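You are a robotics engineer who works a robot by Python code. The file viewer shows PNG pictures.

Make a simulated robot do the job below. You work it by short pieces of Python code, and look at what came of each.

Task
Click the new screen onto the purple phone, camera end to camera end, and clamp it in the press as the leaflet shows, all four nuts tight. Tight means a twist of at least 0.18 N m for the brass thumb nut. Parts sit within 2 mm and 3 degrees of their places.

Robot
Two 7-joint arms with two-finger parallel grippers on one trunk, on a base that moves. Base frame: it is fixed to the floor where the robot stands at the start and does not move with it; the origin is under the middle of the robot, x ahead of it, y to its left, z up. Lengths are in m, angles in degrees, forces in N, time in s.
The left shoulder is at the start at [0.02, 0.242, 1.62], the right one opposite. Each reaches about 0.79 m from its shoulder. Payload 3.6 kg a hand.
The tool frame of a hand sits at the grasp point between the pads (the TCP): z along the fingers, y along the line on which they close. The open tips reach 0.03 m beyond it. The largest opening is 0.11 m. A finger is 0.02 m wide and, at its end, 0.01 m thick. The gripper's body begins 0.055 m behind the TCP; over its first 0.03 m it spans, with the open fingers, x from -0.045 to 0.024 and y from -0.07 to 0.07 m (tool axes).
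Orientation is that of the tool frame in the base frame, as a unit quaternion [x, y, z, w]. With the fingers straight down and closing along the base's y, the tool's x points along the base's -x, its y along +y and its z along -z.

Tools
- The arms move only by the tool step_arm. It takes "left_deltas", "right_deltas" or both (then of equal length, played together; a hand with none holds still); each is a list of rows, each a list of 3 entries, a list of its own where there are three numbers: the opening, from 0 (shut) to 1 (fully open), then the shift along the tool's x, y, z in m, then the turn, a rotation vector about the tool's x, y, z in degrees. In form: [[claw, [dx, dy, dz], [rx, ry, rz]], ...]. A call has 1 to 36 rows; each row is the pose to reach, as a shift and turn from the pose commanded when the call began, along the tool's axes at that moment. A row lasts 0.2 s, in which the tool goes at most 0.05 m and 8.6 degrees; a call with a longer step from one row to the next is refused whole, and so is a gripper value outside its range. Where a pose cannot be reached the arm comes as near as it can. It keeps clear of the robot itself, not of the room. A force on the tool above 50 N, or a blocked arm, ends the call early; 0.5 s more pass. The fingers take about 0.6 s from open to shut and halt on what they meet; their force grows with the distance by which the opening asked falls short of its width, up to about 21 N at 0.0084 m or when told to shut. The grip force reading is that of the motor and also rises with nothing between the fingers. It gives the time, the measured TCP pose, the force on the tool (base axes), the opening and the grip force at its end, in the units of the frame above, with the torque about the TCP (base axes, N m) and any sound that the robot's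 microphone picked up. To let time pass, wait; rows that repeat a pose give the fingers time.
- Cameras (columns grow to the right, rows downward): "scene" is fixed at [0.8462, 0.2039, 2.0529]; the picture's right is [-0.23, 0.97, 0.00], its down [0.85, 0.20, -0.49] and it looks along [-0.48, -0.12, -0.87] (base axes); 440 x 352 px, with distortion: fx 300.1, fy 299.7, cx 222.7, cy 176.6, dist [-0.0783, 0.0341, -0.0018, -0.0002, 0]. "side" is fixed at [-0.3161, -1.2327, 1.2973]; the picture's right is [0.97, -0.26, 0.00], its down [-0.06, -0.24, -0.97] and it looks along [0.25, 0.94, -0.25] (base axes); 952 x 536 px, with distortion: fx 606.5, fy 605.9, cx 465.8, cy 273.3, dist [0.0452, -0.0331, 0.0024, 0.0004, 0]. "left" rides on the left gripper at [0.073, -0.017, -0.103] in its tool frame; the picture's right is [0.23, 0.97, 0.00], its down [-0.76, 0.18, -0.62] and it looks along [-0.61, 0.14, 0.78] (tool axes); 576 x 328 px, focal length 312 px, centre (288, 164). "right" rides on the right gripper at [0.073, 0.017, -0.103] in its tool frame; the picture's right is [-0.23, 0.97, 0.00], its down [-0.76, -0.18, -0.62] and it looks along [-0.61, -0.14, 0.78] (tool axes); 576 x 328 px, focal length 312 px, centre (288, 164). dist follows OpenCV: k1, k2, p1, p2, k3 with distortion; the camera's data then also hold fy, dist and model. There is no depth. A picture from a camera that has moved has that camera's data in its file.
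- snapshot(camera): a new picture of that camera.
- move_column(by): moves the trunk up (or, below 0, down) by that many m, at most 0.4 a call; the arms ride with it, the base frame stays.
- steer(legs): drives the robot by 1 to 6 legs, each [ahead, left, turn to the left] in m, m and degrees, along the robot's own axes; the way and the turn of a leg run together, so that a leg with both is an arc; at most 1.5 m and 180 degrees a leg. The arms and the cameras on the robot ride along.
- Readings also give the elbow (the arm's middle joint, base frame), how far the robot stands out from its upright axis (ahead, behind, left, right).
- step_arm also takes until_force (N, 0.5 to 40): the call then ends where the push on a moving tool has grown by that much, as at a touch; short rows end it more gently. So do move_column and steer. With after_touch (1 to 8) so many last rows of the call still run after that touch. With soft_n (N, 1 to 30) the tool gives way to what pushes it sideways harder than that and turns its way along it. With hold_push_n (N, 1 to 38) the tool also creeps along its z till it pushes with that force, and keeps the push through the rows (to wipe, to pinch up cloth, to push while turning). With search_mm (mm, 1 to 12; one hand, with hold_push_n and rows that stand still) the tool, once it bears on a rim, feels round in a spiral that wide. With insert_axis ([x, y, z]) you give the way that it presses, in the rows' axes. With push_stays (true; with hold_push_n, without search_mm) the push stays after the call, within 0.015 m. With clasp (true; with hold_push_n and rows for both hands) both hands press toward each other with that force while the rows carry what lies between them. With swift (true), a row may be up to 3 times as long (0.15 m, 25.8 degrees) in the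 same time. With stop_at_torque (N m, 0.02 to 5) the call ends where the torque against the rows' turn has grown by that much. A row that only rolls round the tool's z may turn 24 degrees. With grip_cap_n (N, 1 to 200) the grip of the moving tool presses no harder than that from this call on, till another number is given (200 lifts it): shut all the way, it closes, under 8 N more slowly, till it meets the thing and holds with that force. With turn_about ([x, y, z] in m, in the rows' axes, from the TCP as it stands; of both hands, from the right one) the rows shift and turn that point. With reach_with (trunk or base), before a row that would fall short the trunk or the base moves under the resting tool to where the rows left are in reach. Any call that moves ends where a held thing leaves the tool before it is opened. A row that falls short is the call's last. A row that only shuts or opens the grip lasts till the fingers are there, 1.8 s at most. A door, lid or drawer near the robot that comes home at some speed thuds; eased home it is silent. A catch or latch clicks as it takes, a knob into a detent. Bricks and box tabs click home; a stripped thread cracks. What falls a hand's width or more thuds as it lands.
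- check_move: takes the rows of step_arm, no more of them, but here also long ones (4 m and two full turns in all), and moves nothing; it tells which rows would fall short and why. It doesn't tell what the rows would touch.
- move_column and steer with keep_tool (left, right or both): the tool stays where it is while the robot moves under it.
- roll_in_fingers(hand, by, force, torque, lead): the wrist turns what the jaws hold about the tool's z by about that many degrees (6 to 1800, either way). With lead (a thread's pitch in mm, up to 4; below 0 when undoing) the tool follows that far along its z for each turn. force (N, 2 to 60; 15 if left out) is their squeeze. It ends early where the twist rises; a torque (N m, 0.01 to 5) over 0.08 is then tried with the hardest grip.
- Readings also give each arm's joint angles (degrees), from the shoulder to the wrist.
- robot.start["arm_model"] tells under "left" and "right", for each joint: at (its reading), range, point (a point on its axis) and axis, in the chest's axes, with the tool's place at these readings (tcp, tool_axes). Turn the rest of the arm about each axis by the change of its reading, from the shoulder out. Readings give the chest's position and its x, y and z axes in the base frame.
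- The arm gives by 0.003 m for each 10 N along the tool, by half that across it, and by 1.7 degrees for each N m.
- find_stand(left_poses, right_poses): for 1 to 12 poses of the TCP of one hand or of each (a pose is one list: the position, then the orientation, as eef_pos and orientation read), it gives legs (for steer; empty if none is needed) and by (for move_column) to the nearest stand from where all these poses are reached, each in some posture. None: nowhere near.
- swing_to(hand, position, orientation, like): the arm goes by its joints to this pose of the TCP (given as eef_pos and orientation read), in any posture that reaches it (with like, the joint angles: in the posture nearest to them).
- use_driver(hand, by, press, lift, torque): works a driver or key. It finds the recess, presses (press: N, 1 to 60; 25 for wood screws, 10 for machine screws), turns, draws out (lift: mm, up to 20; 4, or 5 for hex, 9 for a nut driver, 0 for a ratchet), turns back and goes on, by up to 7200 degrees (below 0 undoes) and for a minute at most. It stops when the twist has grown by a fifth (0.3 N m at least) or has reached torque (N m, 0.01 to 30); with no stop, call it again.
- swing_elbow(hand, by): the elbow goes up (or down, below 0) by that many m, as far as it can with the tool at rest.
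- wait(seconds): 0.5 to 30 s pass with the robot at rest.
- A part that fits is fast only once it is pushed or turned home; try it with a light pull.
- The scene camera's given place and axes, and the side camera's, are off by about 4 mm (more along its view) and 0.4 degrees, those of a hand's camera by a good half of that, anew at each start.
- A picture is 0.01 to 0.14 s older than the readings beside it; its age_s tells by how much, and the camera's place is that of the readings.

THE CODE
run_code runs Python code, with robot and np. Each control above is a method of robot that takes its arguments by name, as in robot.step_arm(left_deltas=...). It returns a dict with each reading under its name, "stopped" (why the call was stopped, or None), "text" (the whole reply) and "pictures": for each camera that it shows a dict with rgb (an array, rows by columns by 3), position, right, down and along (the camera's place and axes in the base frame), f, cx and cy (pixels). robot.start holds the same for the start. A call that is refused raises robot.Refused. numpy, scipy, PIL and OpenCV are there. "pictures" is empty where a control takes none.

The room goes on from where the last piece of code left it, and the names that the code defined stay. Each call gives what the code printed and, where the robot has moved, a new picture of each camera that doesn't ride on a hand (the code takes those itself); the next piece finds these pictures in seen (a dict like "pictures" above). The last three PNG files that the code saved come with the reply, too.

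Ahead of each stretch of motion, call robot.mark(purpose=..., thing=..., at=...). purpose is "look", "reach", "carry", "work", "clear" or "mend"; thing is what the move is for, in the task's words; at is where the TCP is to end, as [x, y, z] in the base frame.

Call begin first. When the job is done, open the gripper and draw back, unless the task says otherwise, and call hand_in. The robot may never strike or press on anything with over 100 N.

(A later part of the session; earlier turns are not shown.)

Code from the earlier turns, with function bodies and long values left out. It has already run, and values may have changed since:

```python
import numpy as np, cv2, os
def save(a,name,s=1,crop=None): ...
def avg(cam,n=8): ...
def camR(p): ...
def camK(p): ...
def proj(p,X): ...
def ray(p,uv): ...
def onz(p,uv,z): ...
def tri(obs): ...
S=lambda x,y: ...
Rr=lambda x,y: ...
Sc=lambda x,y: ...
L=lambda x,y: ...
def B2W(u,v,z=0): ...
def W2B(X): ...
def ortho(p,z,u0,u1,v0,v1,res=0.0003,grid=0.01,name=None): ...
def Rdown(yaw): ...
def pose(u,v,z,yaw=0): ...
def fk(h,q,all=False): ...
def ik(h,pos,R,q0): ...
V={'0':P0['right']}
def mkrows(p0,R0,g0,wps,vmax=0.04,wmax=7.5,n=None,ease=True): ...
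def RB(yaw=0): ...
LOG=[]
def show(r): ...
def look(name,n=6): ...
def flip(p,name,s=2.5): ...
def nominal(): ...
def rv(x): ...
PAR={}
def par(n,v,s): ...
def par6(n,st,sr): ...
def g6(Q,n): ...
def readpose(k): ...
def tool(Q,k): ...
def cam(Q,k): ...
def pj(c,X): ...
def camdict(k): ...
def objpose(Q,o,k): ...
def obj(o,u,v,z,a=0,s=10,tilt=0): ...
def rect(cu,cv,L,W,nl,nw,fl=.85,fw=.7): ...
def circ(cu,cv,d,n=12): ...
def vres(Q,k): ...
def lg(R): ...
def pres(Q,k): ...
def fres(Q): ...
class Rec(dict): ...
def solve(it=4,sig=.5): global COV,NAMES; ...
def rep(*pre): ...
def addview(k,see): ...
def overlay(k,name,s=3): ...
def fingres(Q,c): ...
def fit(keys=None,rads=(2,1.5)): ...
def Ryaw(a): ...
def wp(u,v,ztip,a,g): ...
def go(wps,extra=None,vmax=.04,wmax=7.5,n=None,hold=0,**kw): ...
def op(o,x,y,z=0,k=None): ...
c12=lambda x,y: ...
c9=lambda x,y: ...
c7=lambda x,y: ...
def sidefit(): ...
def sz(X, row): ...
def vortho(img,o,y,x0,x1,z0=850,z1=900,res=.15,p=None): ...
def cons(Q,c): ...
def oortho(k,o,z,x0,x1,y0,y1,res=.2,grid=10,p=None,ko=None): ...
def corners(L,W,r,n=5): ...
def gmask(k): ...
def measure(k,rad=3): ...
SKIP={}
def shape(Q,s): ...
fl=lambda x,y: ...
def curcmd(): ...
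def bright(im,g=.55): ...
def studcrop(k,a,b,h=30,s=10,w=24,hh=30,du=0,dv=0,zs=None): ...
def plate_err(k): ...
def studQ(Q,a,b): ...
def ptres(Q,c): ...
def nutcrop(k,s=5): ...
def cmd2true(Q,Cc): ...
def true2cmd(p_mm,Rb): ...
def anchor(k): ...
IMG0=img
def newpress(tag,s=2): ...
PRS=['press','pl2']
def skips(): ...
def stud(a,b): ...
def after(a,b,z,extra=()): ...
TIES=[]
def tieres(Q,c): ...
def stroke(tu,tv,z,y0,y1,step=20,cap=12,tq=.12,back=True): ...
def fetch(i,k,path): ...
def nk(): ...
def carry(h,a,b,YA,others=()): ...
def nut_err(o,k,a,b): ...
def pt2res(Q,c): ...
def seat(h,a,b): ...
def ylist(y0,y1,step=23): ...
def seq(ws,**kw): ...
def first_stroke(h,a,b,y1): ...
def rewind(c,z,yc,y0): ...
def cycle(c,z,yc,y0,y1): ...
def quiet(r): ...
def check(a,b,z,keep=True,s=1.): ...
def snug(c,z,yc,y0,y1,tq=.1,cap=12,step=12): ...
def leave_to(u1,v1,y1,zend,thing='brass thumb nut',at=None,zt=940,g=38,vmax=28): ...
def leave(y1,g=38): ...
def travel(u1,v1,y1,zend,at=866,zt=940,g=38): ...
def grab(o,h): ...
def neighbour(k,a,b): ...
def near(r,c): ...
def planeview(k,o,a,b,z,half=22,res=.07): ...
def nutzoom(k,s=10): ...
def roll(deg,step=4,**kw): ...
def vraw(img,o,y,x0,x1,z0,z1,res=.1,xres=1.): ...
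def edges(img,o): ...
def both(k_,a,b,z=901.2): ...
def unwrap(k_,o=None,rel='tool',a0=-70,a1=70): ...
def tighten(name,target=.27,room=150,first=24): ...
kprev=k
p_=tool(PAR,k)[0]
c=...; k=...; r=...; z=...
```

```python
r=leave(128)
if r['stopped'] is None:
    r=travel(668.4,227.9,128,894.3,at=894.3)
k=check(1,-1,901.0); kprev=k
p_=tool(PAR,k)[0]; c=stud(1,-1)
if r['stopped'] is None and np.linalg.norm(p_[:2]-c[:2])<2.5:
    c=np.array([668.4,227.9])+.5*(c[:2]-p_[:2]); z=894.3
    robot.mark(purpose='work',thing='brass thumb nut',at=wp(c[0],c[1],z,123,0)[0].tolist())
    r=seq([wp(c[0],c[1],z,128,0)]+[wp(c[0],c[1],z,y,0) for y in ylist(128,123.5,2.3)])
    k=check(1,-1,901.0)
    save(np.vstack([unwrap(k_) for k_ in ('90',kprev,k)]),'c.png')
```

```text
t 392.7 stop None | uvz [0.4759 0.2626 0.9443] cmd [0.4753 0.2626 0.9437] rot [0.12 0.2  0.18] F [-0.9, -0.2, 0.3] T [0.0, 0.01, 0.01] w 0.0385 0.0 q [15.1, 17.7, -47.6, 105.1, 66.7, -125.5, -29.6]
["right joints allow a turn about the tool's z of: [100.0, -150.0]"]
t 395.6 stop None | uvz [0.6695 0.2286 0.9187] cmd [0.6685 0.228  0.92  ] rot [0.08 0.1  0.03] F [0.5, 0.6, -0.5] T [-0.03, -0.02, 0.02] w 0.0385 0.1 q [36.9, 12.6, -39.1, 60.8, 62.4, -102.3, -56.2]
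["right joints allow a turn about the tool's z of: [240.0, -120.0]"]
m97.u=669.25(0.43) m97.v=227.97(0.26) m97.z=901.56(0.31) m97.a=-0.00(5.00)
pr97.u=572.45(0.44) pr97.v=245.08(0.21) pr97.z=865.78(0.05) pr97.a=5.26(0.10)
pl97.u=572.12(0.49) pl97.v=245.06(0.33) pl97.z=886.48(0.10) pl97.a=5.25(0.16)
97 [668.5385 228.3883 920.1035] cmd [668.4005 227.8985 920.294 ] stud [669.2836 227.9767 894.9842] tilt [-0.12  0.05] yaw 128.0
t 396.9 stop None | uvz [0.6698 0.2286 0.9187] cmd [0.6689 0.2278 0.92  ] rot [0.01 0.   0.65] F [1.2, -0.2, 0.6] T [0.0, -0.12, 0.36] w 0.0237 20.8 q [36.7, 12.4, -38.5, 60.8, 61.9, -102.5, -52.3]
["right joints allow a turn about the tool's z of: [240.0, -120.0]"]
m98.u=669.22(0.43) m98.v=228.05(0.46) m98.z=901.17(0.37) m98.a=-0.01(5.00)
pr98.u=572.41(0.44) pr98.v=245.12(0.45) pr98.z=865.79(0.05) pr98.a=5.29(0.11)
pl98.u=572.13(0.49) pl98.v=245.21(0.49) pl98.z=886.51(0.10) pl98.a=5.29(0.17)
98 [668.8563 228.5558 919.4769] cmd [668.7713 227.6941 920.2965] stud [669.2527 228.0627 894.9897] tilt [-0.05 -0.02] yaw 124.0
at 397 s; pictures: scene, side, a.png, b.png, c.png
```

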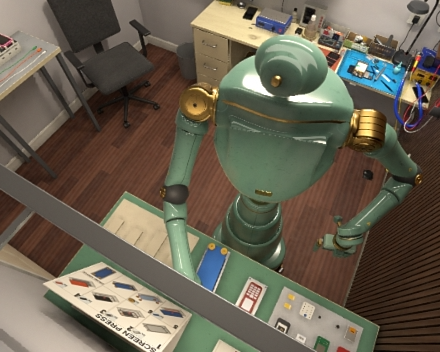

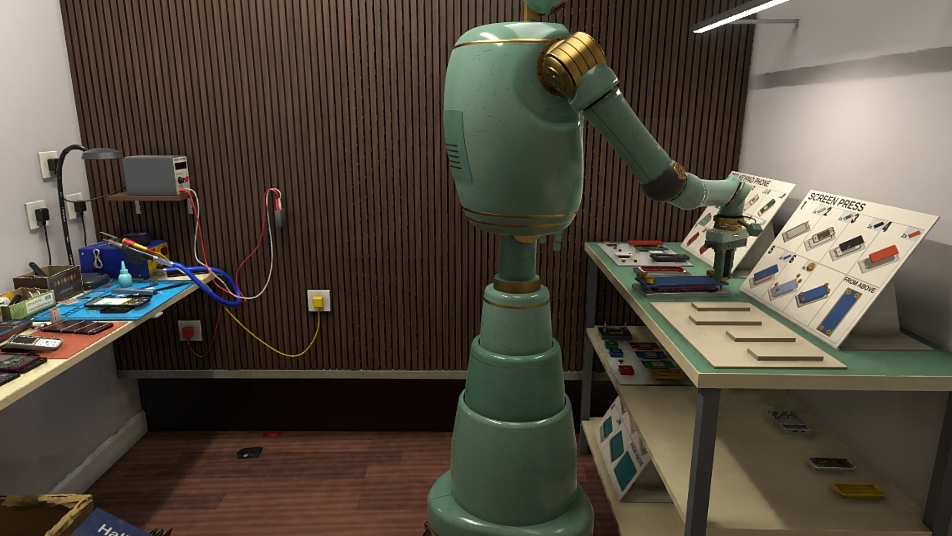

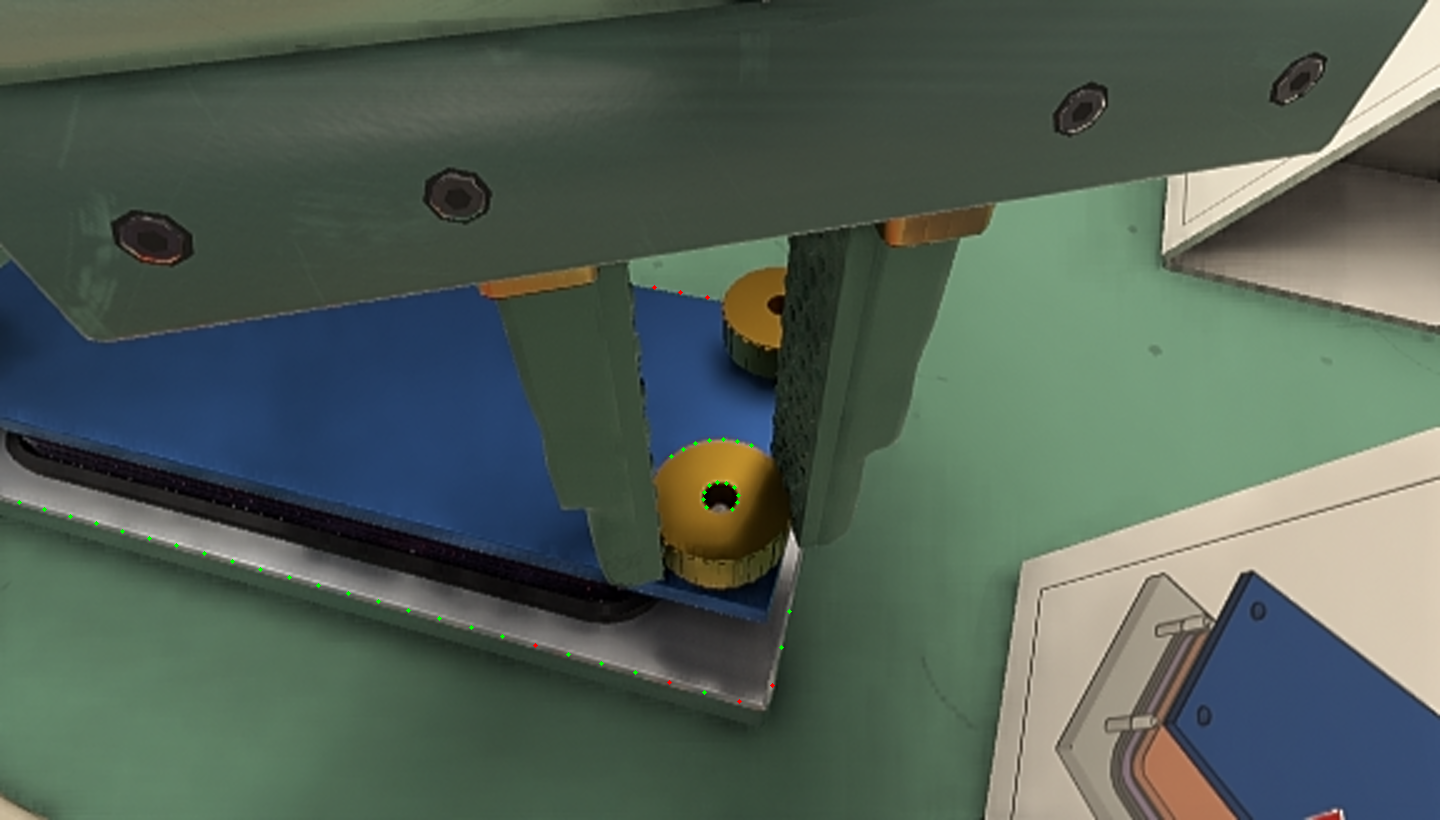

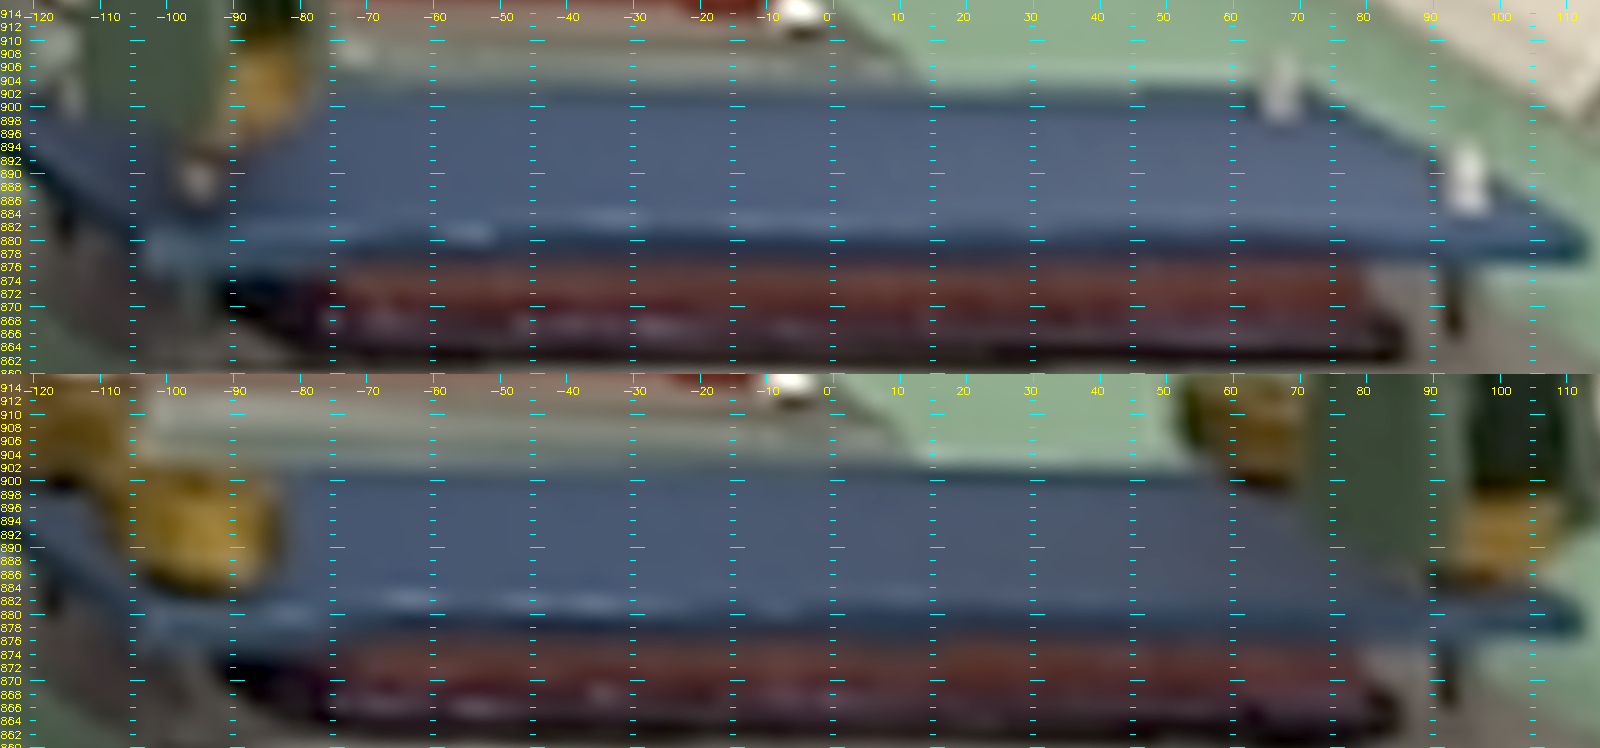

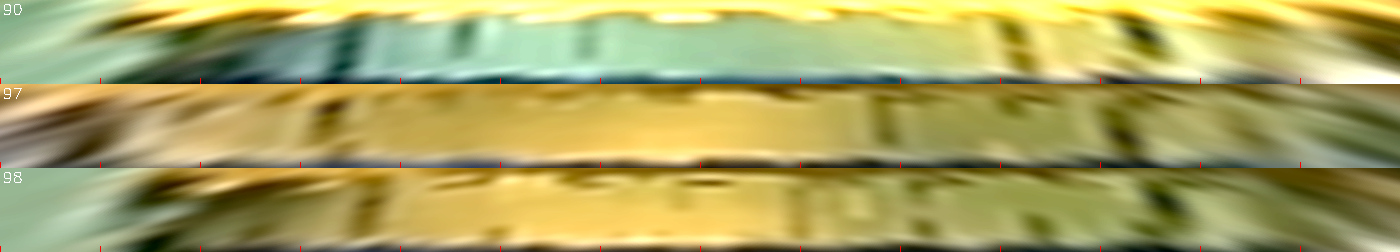

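```python
u0,v0,z0,y0=curcmd()
robot.mark(purpose='clear',thing='press',at=wp(560,80,975,95,0)[0].tolist())
ws=[wp(u0,v0,z0,y0,36),wp(u0,v0,z0+1,y0,38),wp(u0,v0,z0+10,y0-2,38),wp(u0,v0,922,y0-5,38)]
n=9
for i in range(1,n+1):
    x=i/n; s=x*x*(3-2*x)
    ws.append(wp(u0+s*(560-u0),v0+s*(80-v0),922+53*(1-(1-x)**2.5),y0-5+x*(95-y0+5),38+max(0,(i-2)/(n-2))*62))
r=seq(ws)
p=avg('right'); im=p['rgb'][::-1,::-1]
save((255*(cv2.resize(im,None,fx=2.6,fy=2.6,interpolation=cv2.INTER_CUBIC)/255.)**.75).astype(np.uint8),'a.png')
s1=avg('scene')['rgb']; s0=robot.start['pictures']['scene']['rgb']
save(np.hstack([cv2.resize(i[170:352,20:400],None,fx=2.2,fy=2.2,interpolation=cv2.INTER_CUBIC) for i in (s0,s1)]),'b.png')
d1=avg('side')['rgb']; d0=robot.start['pictures']['side']['rgb']
save(np.vstack([cv2.resize(i[160:400,570:952],None,fx=3,fy=3,interpolation=cv2.INTER_CUBIC) for i in (d0,d1)]),'c.png')
```

```text
t 400.1 stop None | uvz [0.5598 0.0816 1.0003] cmd [0.5601 0.0801 1.0008] rot [-0.07 -0.07  0.12] F [-0.4, 0.5, -0.9] T [0.0, -0.01, 0.0] w 0.1001 0.0 q [8.4, 36.3, -19.1, 112.1, 84.4, -129.6, -5.1]
["right joints allow a turn about the tool's z of: [180.0, -160.0]"]
at 400 s; pictures: scene, side, a.png, b.png, c.png
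```

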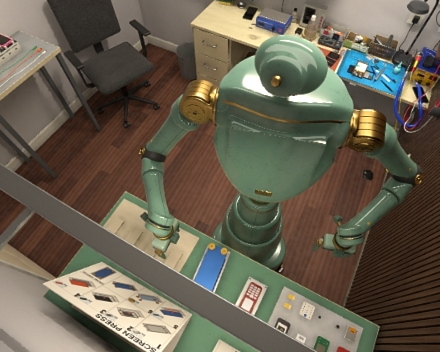

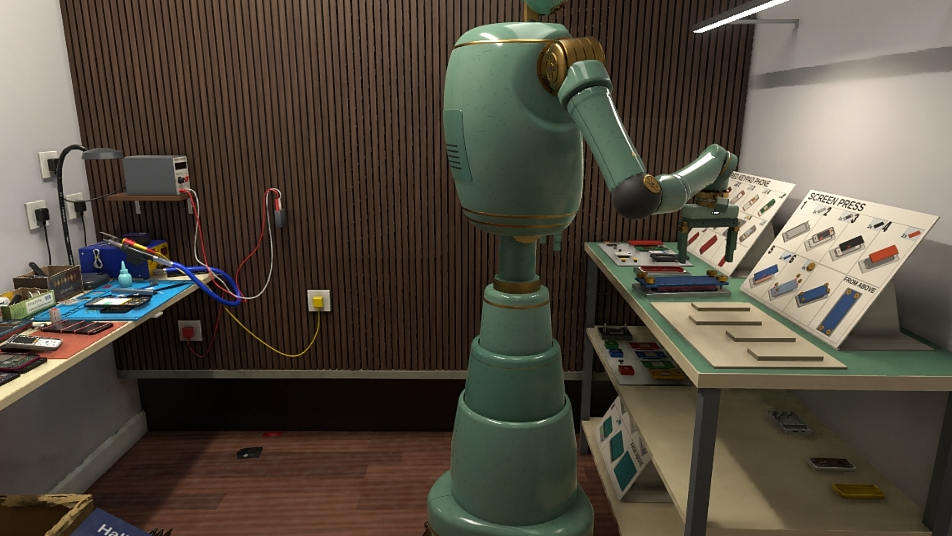

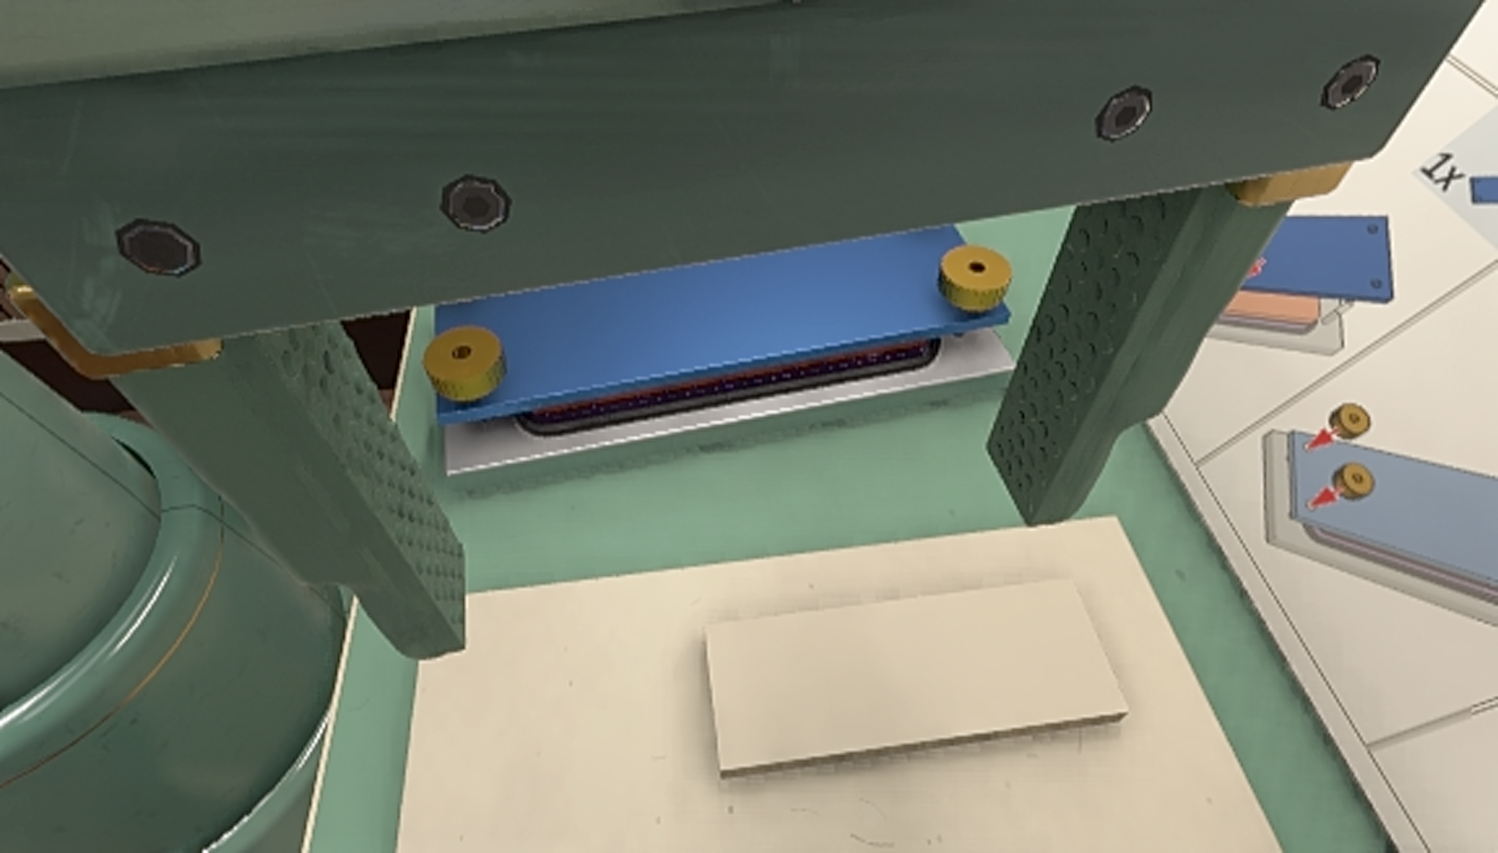

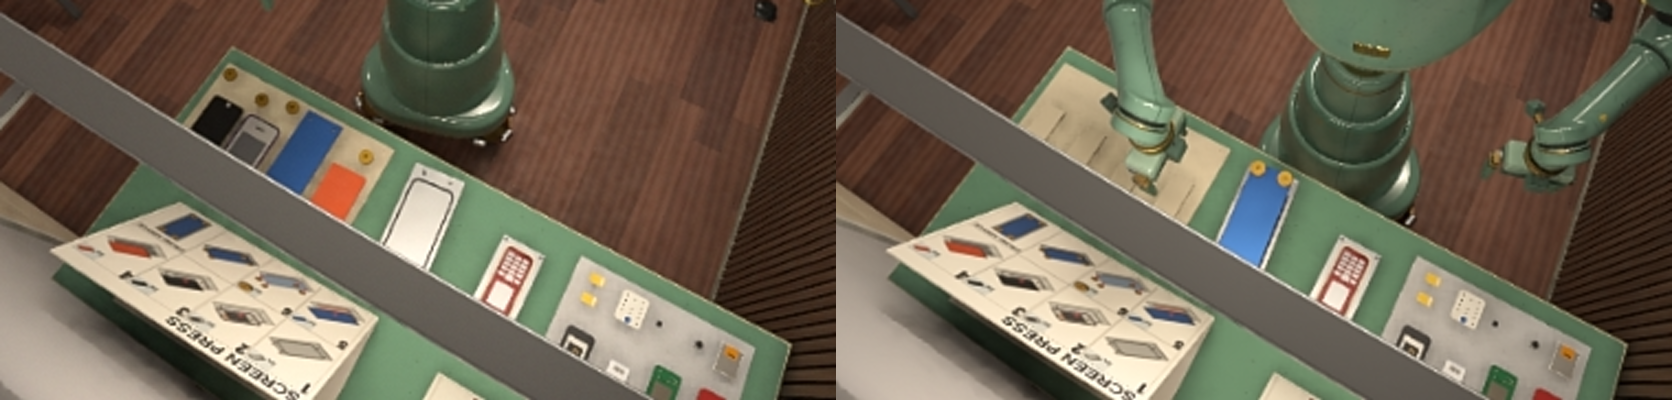

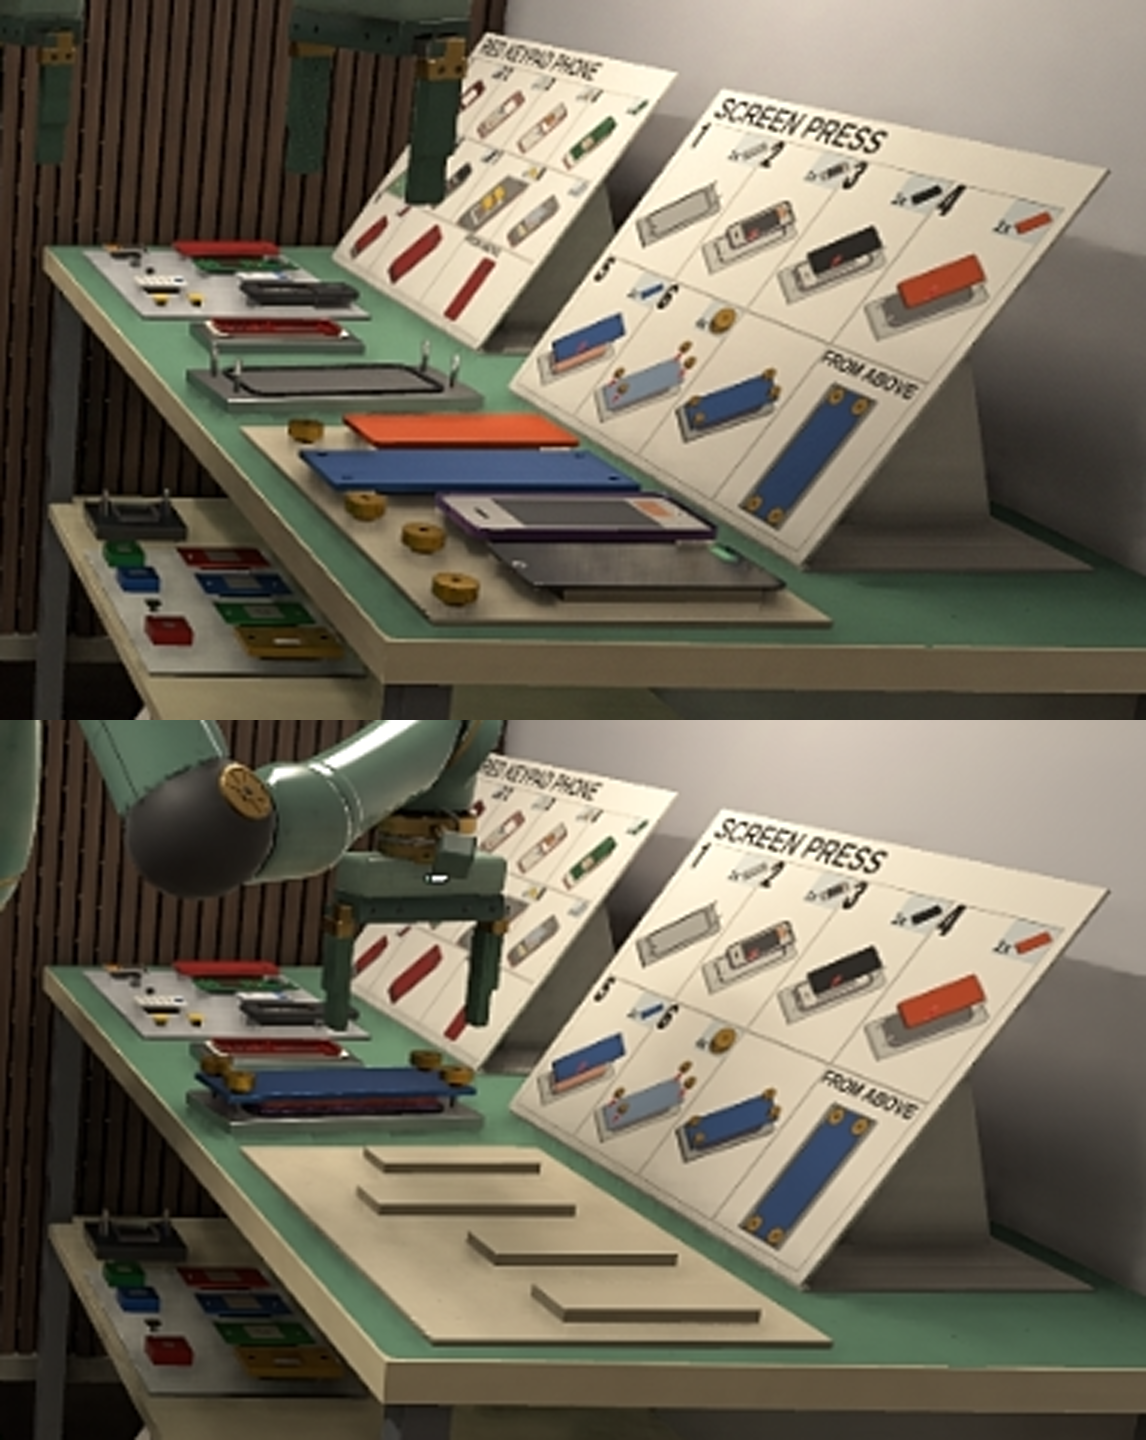

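```python
k=nk(); look(k,16); V[k]['C']=None; newpress(k,1.)
addview(k,[(PRS[1],'plate'),(PRS[0],'press'),('mat','mat')]); SKIP[k]=skips(); TIES.append((None,PRS[0],PRS[1],1,1))
fit([k],(6,4,2,1.5)); rep(*PRS,'press')
print({x:round(float(v),1) for x,v in PAR.items() if '.' not in x})
def hv(k_,o,y,x0,x1,z0=858,z1=892,res=.06):
    t,R=objpose(PAR,o,k_); xs=np.arange(x0,x1,res); zs=np.arange(z1,z0,-res); Xg,Zg=np.meshgrid(xs,zs)
    X=t*[1,1,0]+np.stack([Xg,Xg*0+y,Zg],-1)@R.T; uv=(pj(cam(PAR,k_),X)-.5).astype(np.float32)
    im=cv2.remap(V[k_]['rgb'],uv[...,0],uv[...,1],cv2.INTER_CUBIC); im=(255*np.clip(im/150.,0,1)**.6).astype(np.uint8)
    for z_ in range(z0,z1,2): cv2.putText(im,'%d-'%z_,(0,int((z1-z_)/res)+4),0,.35,(255,255,0),1)
    for x in range(x0,x1,5):
        xx=int((x-x0)/res); cv2.line(im,(xx,0),(xx,8),(0,255,255),1); cv2.putText(im,str(x),(xx-10,20),0,.35,(255,255,0),1)
    return im
save(np.vstack([hv(k,PRS[0],-36,-90,0),hv(k,PRS[0],-36,0,90)]),'a.png')
save(np.vstack([vortho(i,o,-36,-110,110,858,896) for i,o in ((IMG0,'press'),(avg('side',16)['rgb'],PRS[0]))]),'b.png')
print([(r_['t'],l) for _,r_ in LOG for l in r_['text'].split('\n') if 'heard' in l])
```

```text
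pr99.u=571.79(0.32) pr99.v=244.71(0.21) pr99.z=865.79(0.05) pr99.a=5.29(0.12)
pl99.u=571.48(0.32) pl99.v=244.92(0.31) pl99.z=886.53(0.10) pl99.a=5.34(0.18)
press.u=572.31(0.12) press.v=247.58(0.08) press.z=865.80(0.11) press.a=4.39(0.03)
{'bat_c': 1.9, 'bat_L': 91.8, 'bat_W': 55.9, 'mid_L': 153.4, 'mid_W': 67.2, 'ring_c': 71.5, 'ring_d': 7.5, 'slot_c': -62.0, 'slot_L': 3.8, 'slot_W': 19.8, 'ph_L': 160.7, 'ph_W': 74.4, 'sc_L': 157.1, 'sc_W': 71.2, 'sr_c': -71.5, 'sr_d': 8.4, 'pl_L': 215.2, 'pl_W': 77.2, 'hole_u': 94.8, 'hole_v': 25.9, 'hole_d': 6.9, 'pd_L': 157.1, 'pd_W': 71.8, 'mat_L': 239.4, 'mat_W': 389.1, 'pr_L': 221.0, 'pr_W': 97.9, 'ni_L': 163.2, 'ni_W': 76.9, 'no_t': 3.4, 'nut_d': 25.8, 'nh_d': 6.4, 'rim_h': -0.3, 'pl_t': 5.0, 'pd_t': 5.6, 'nest_h': 4.5, 'sc_t': 1.9, 'f_w': 9.9, 'f_z': 26.0, 'ni_r': 11.2, 'pd_r': 6.0, 'sc_r': 7.5, 'dot0': 6.6, 'dot1': 3.2, 'dot2': 3.2, 'dot3': 3.5, 'stud_h': 29.4}
[(39.2, 'heard: snap'), (128.2, 'heard: pop'), (129.1, 'heard: snap'), (326.6, 'heard: pop'), (327.7, 'heard: snap'), (331.7, 'heard: pop'), (376.1, 'heard: snap')]
at 400 s; pictures: a.png, b.png
```

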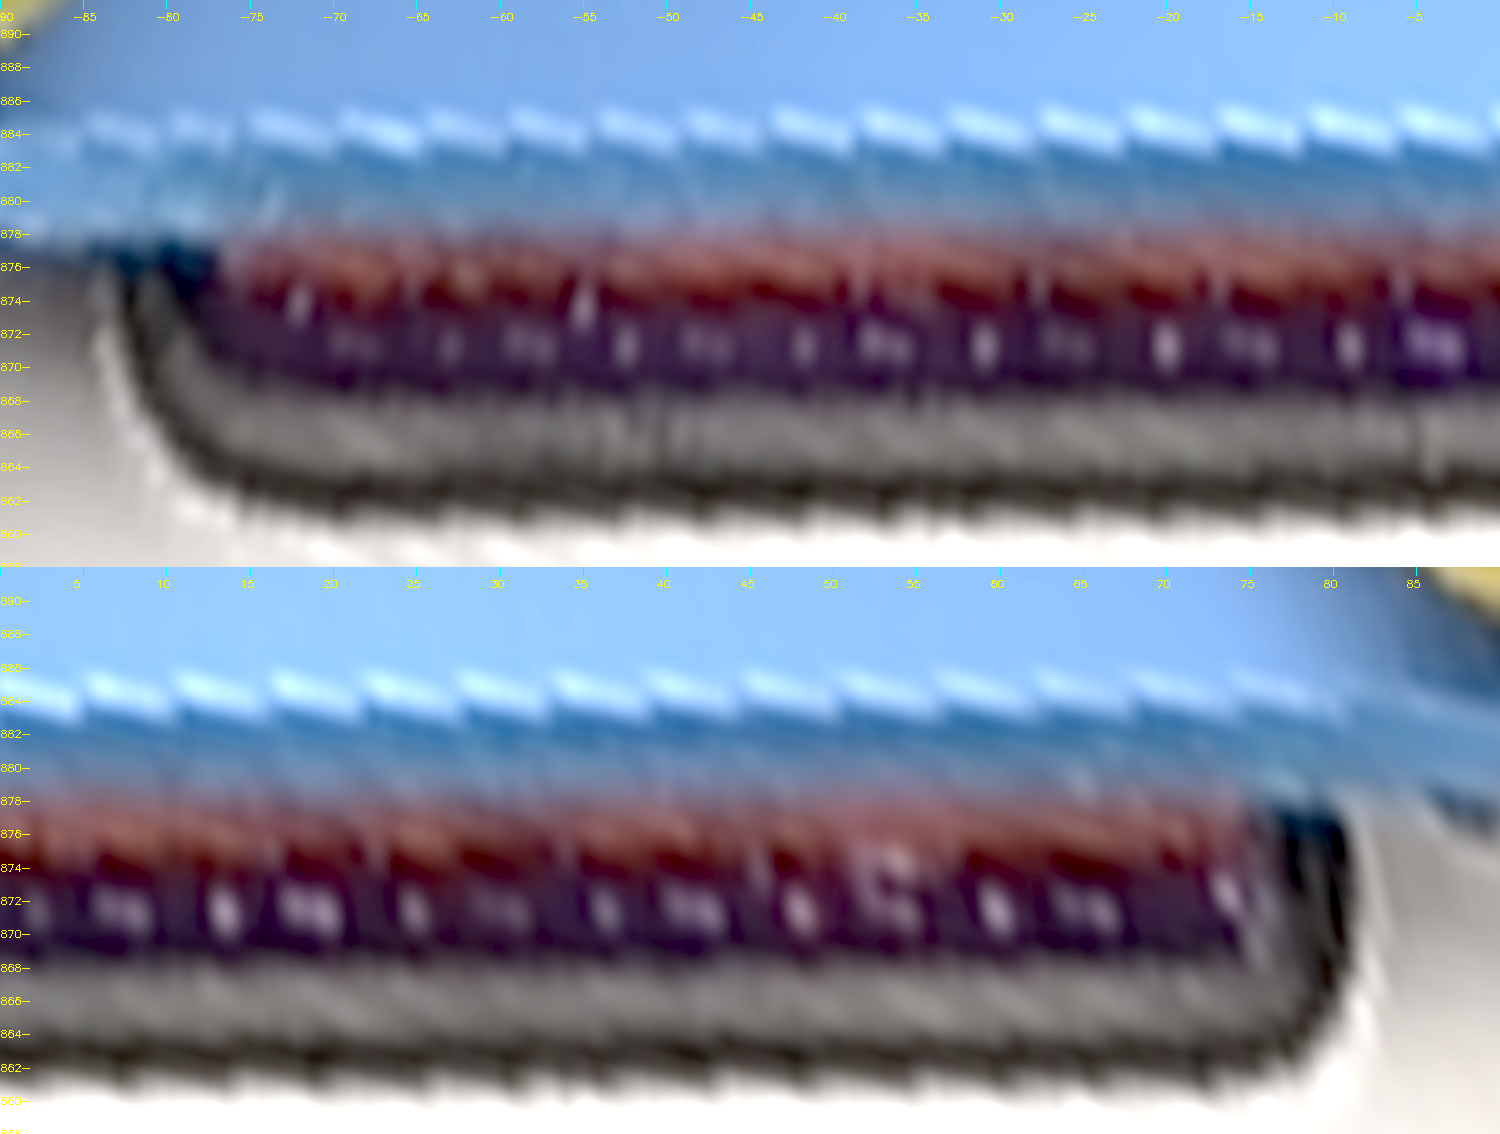

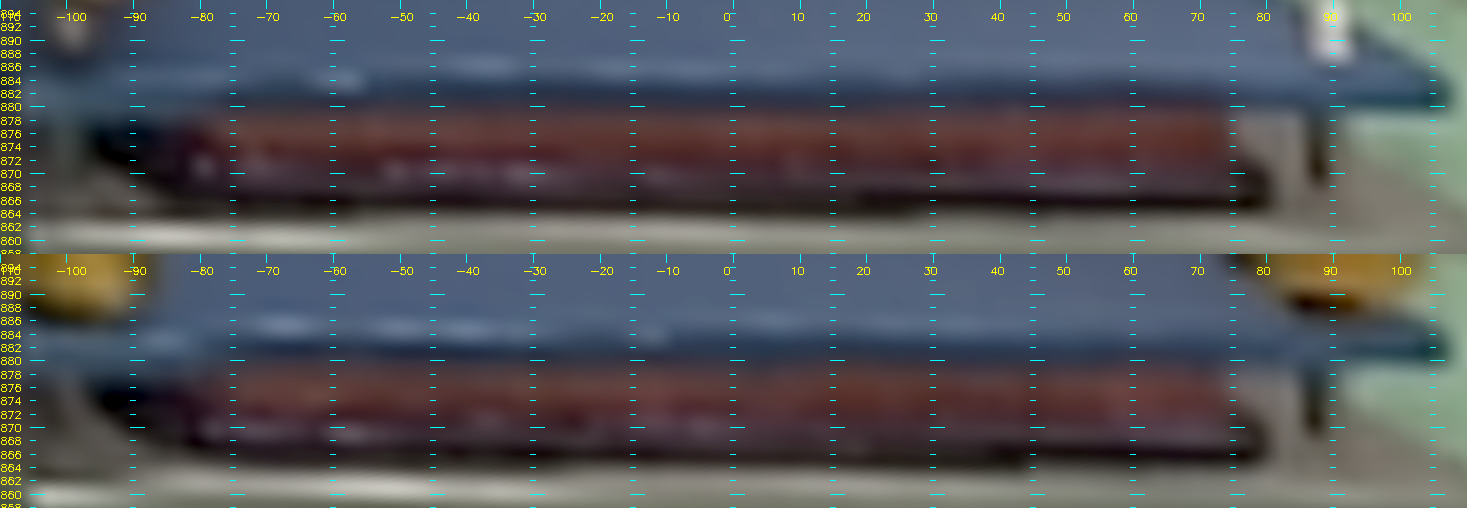

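Request:
hand_in()

```text
Handed in.
```

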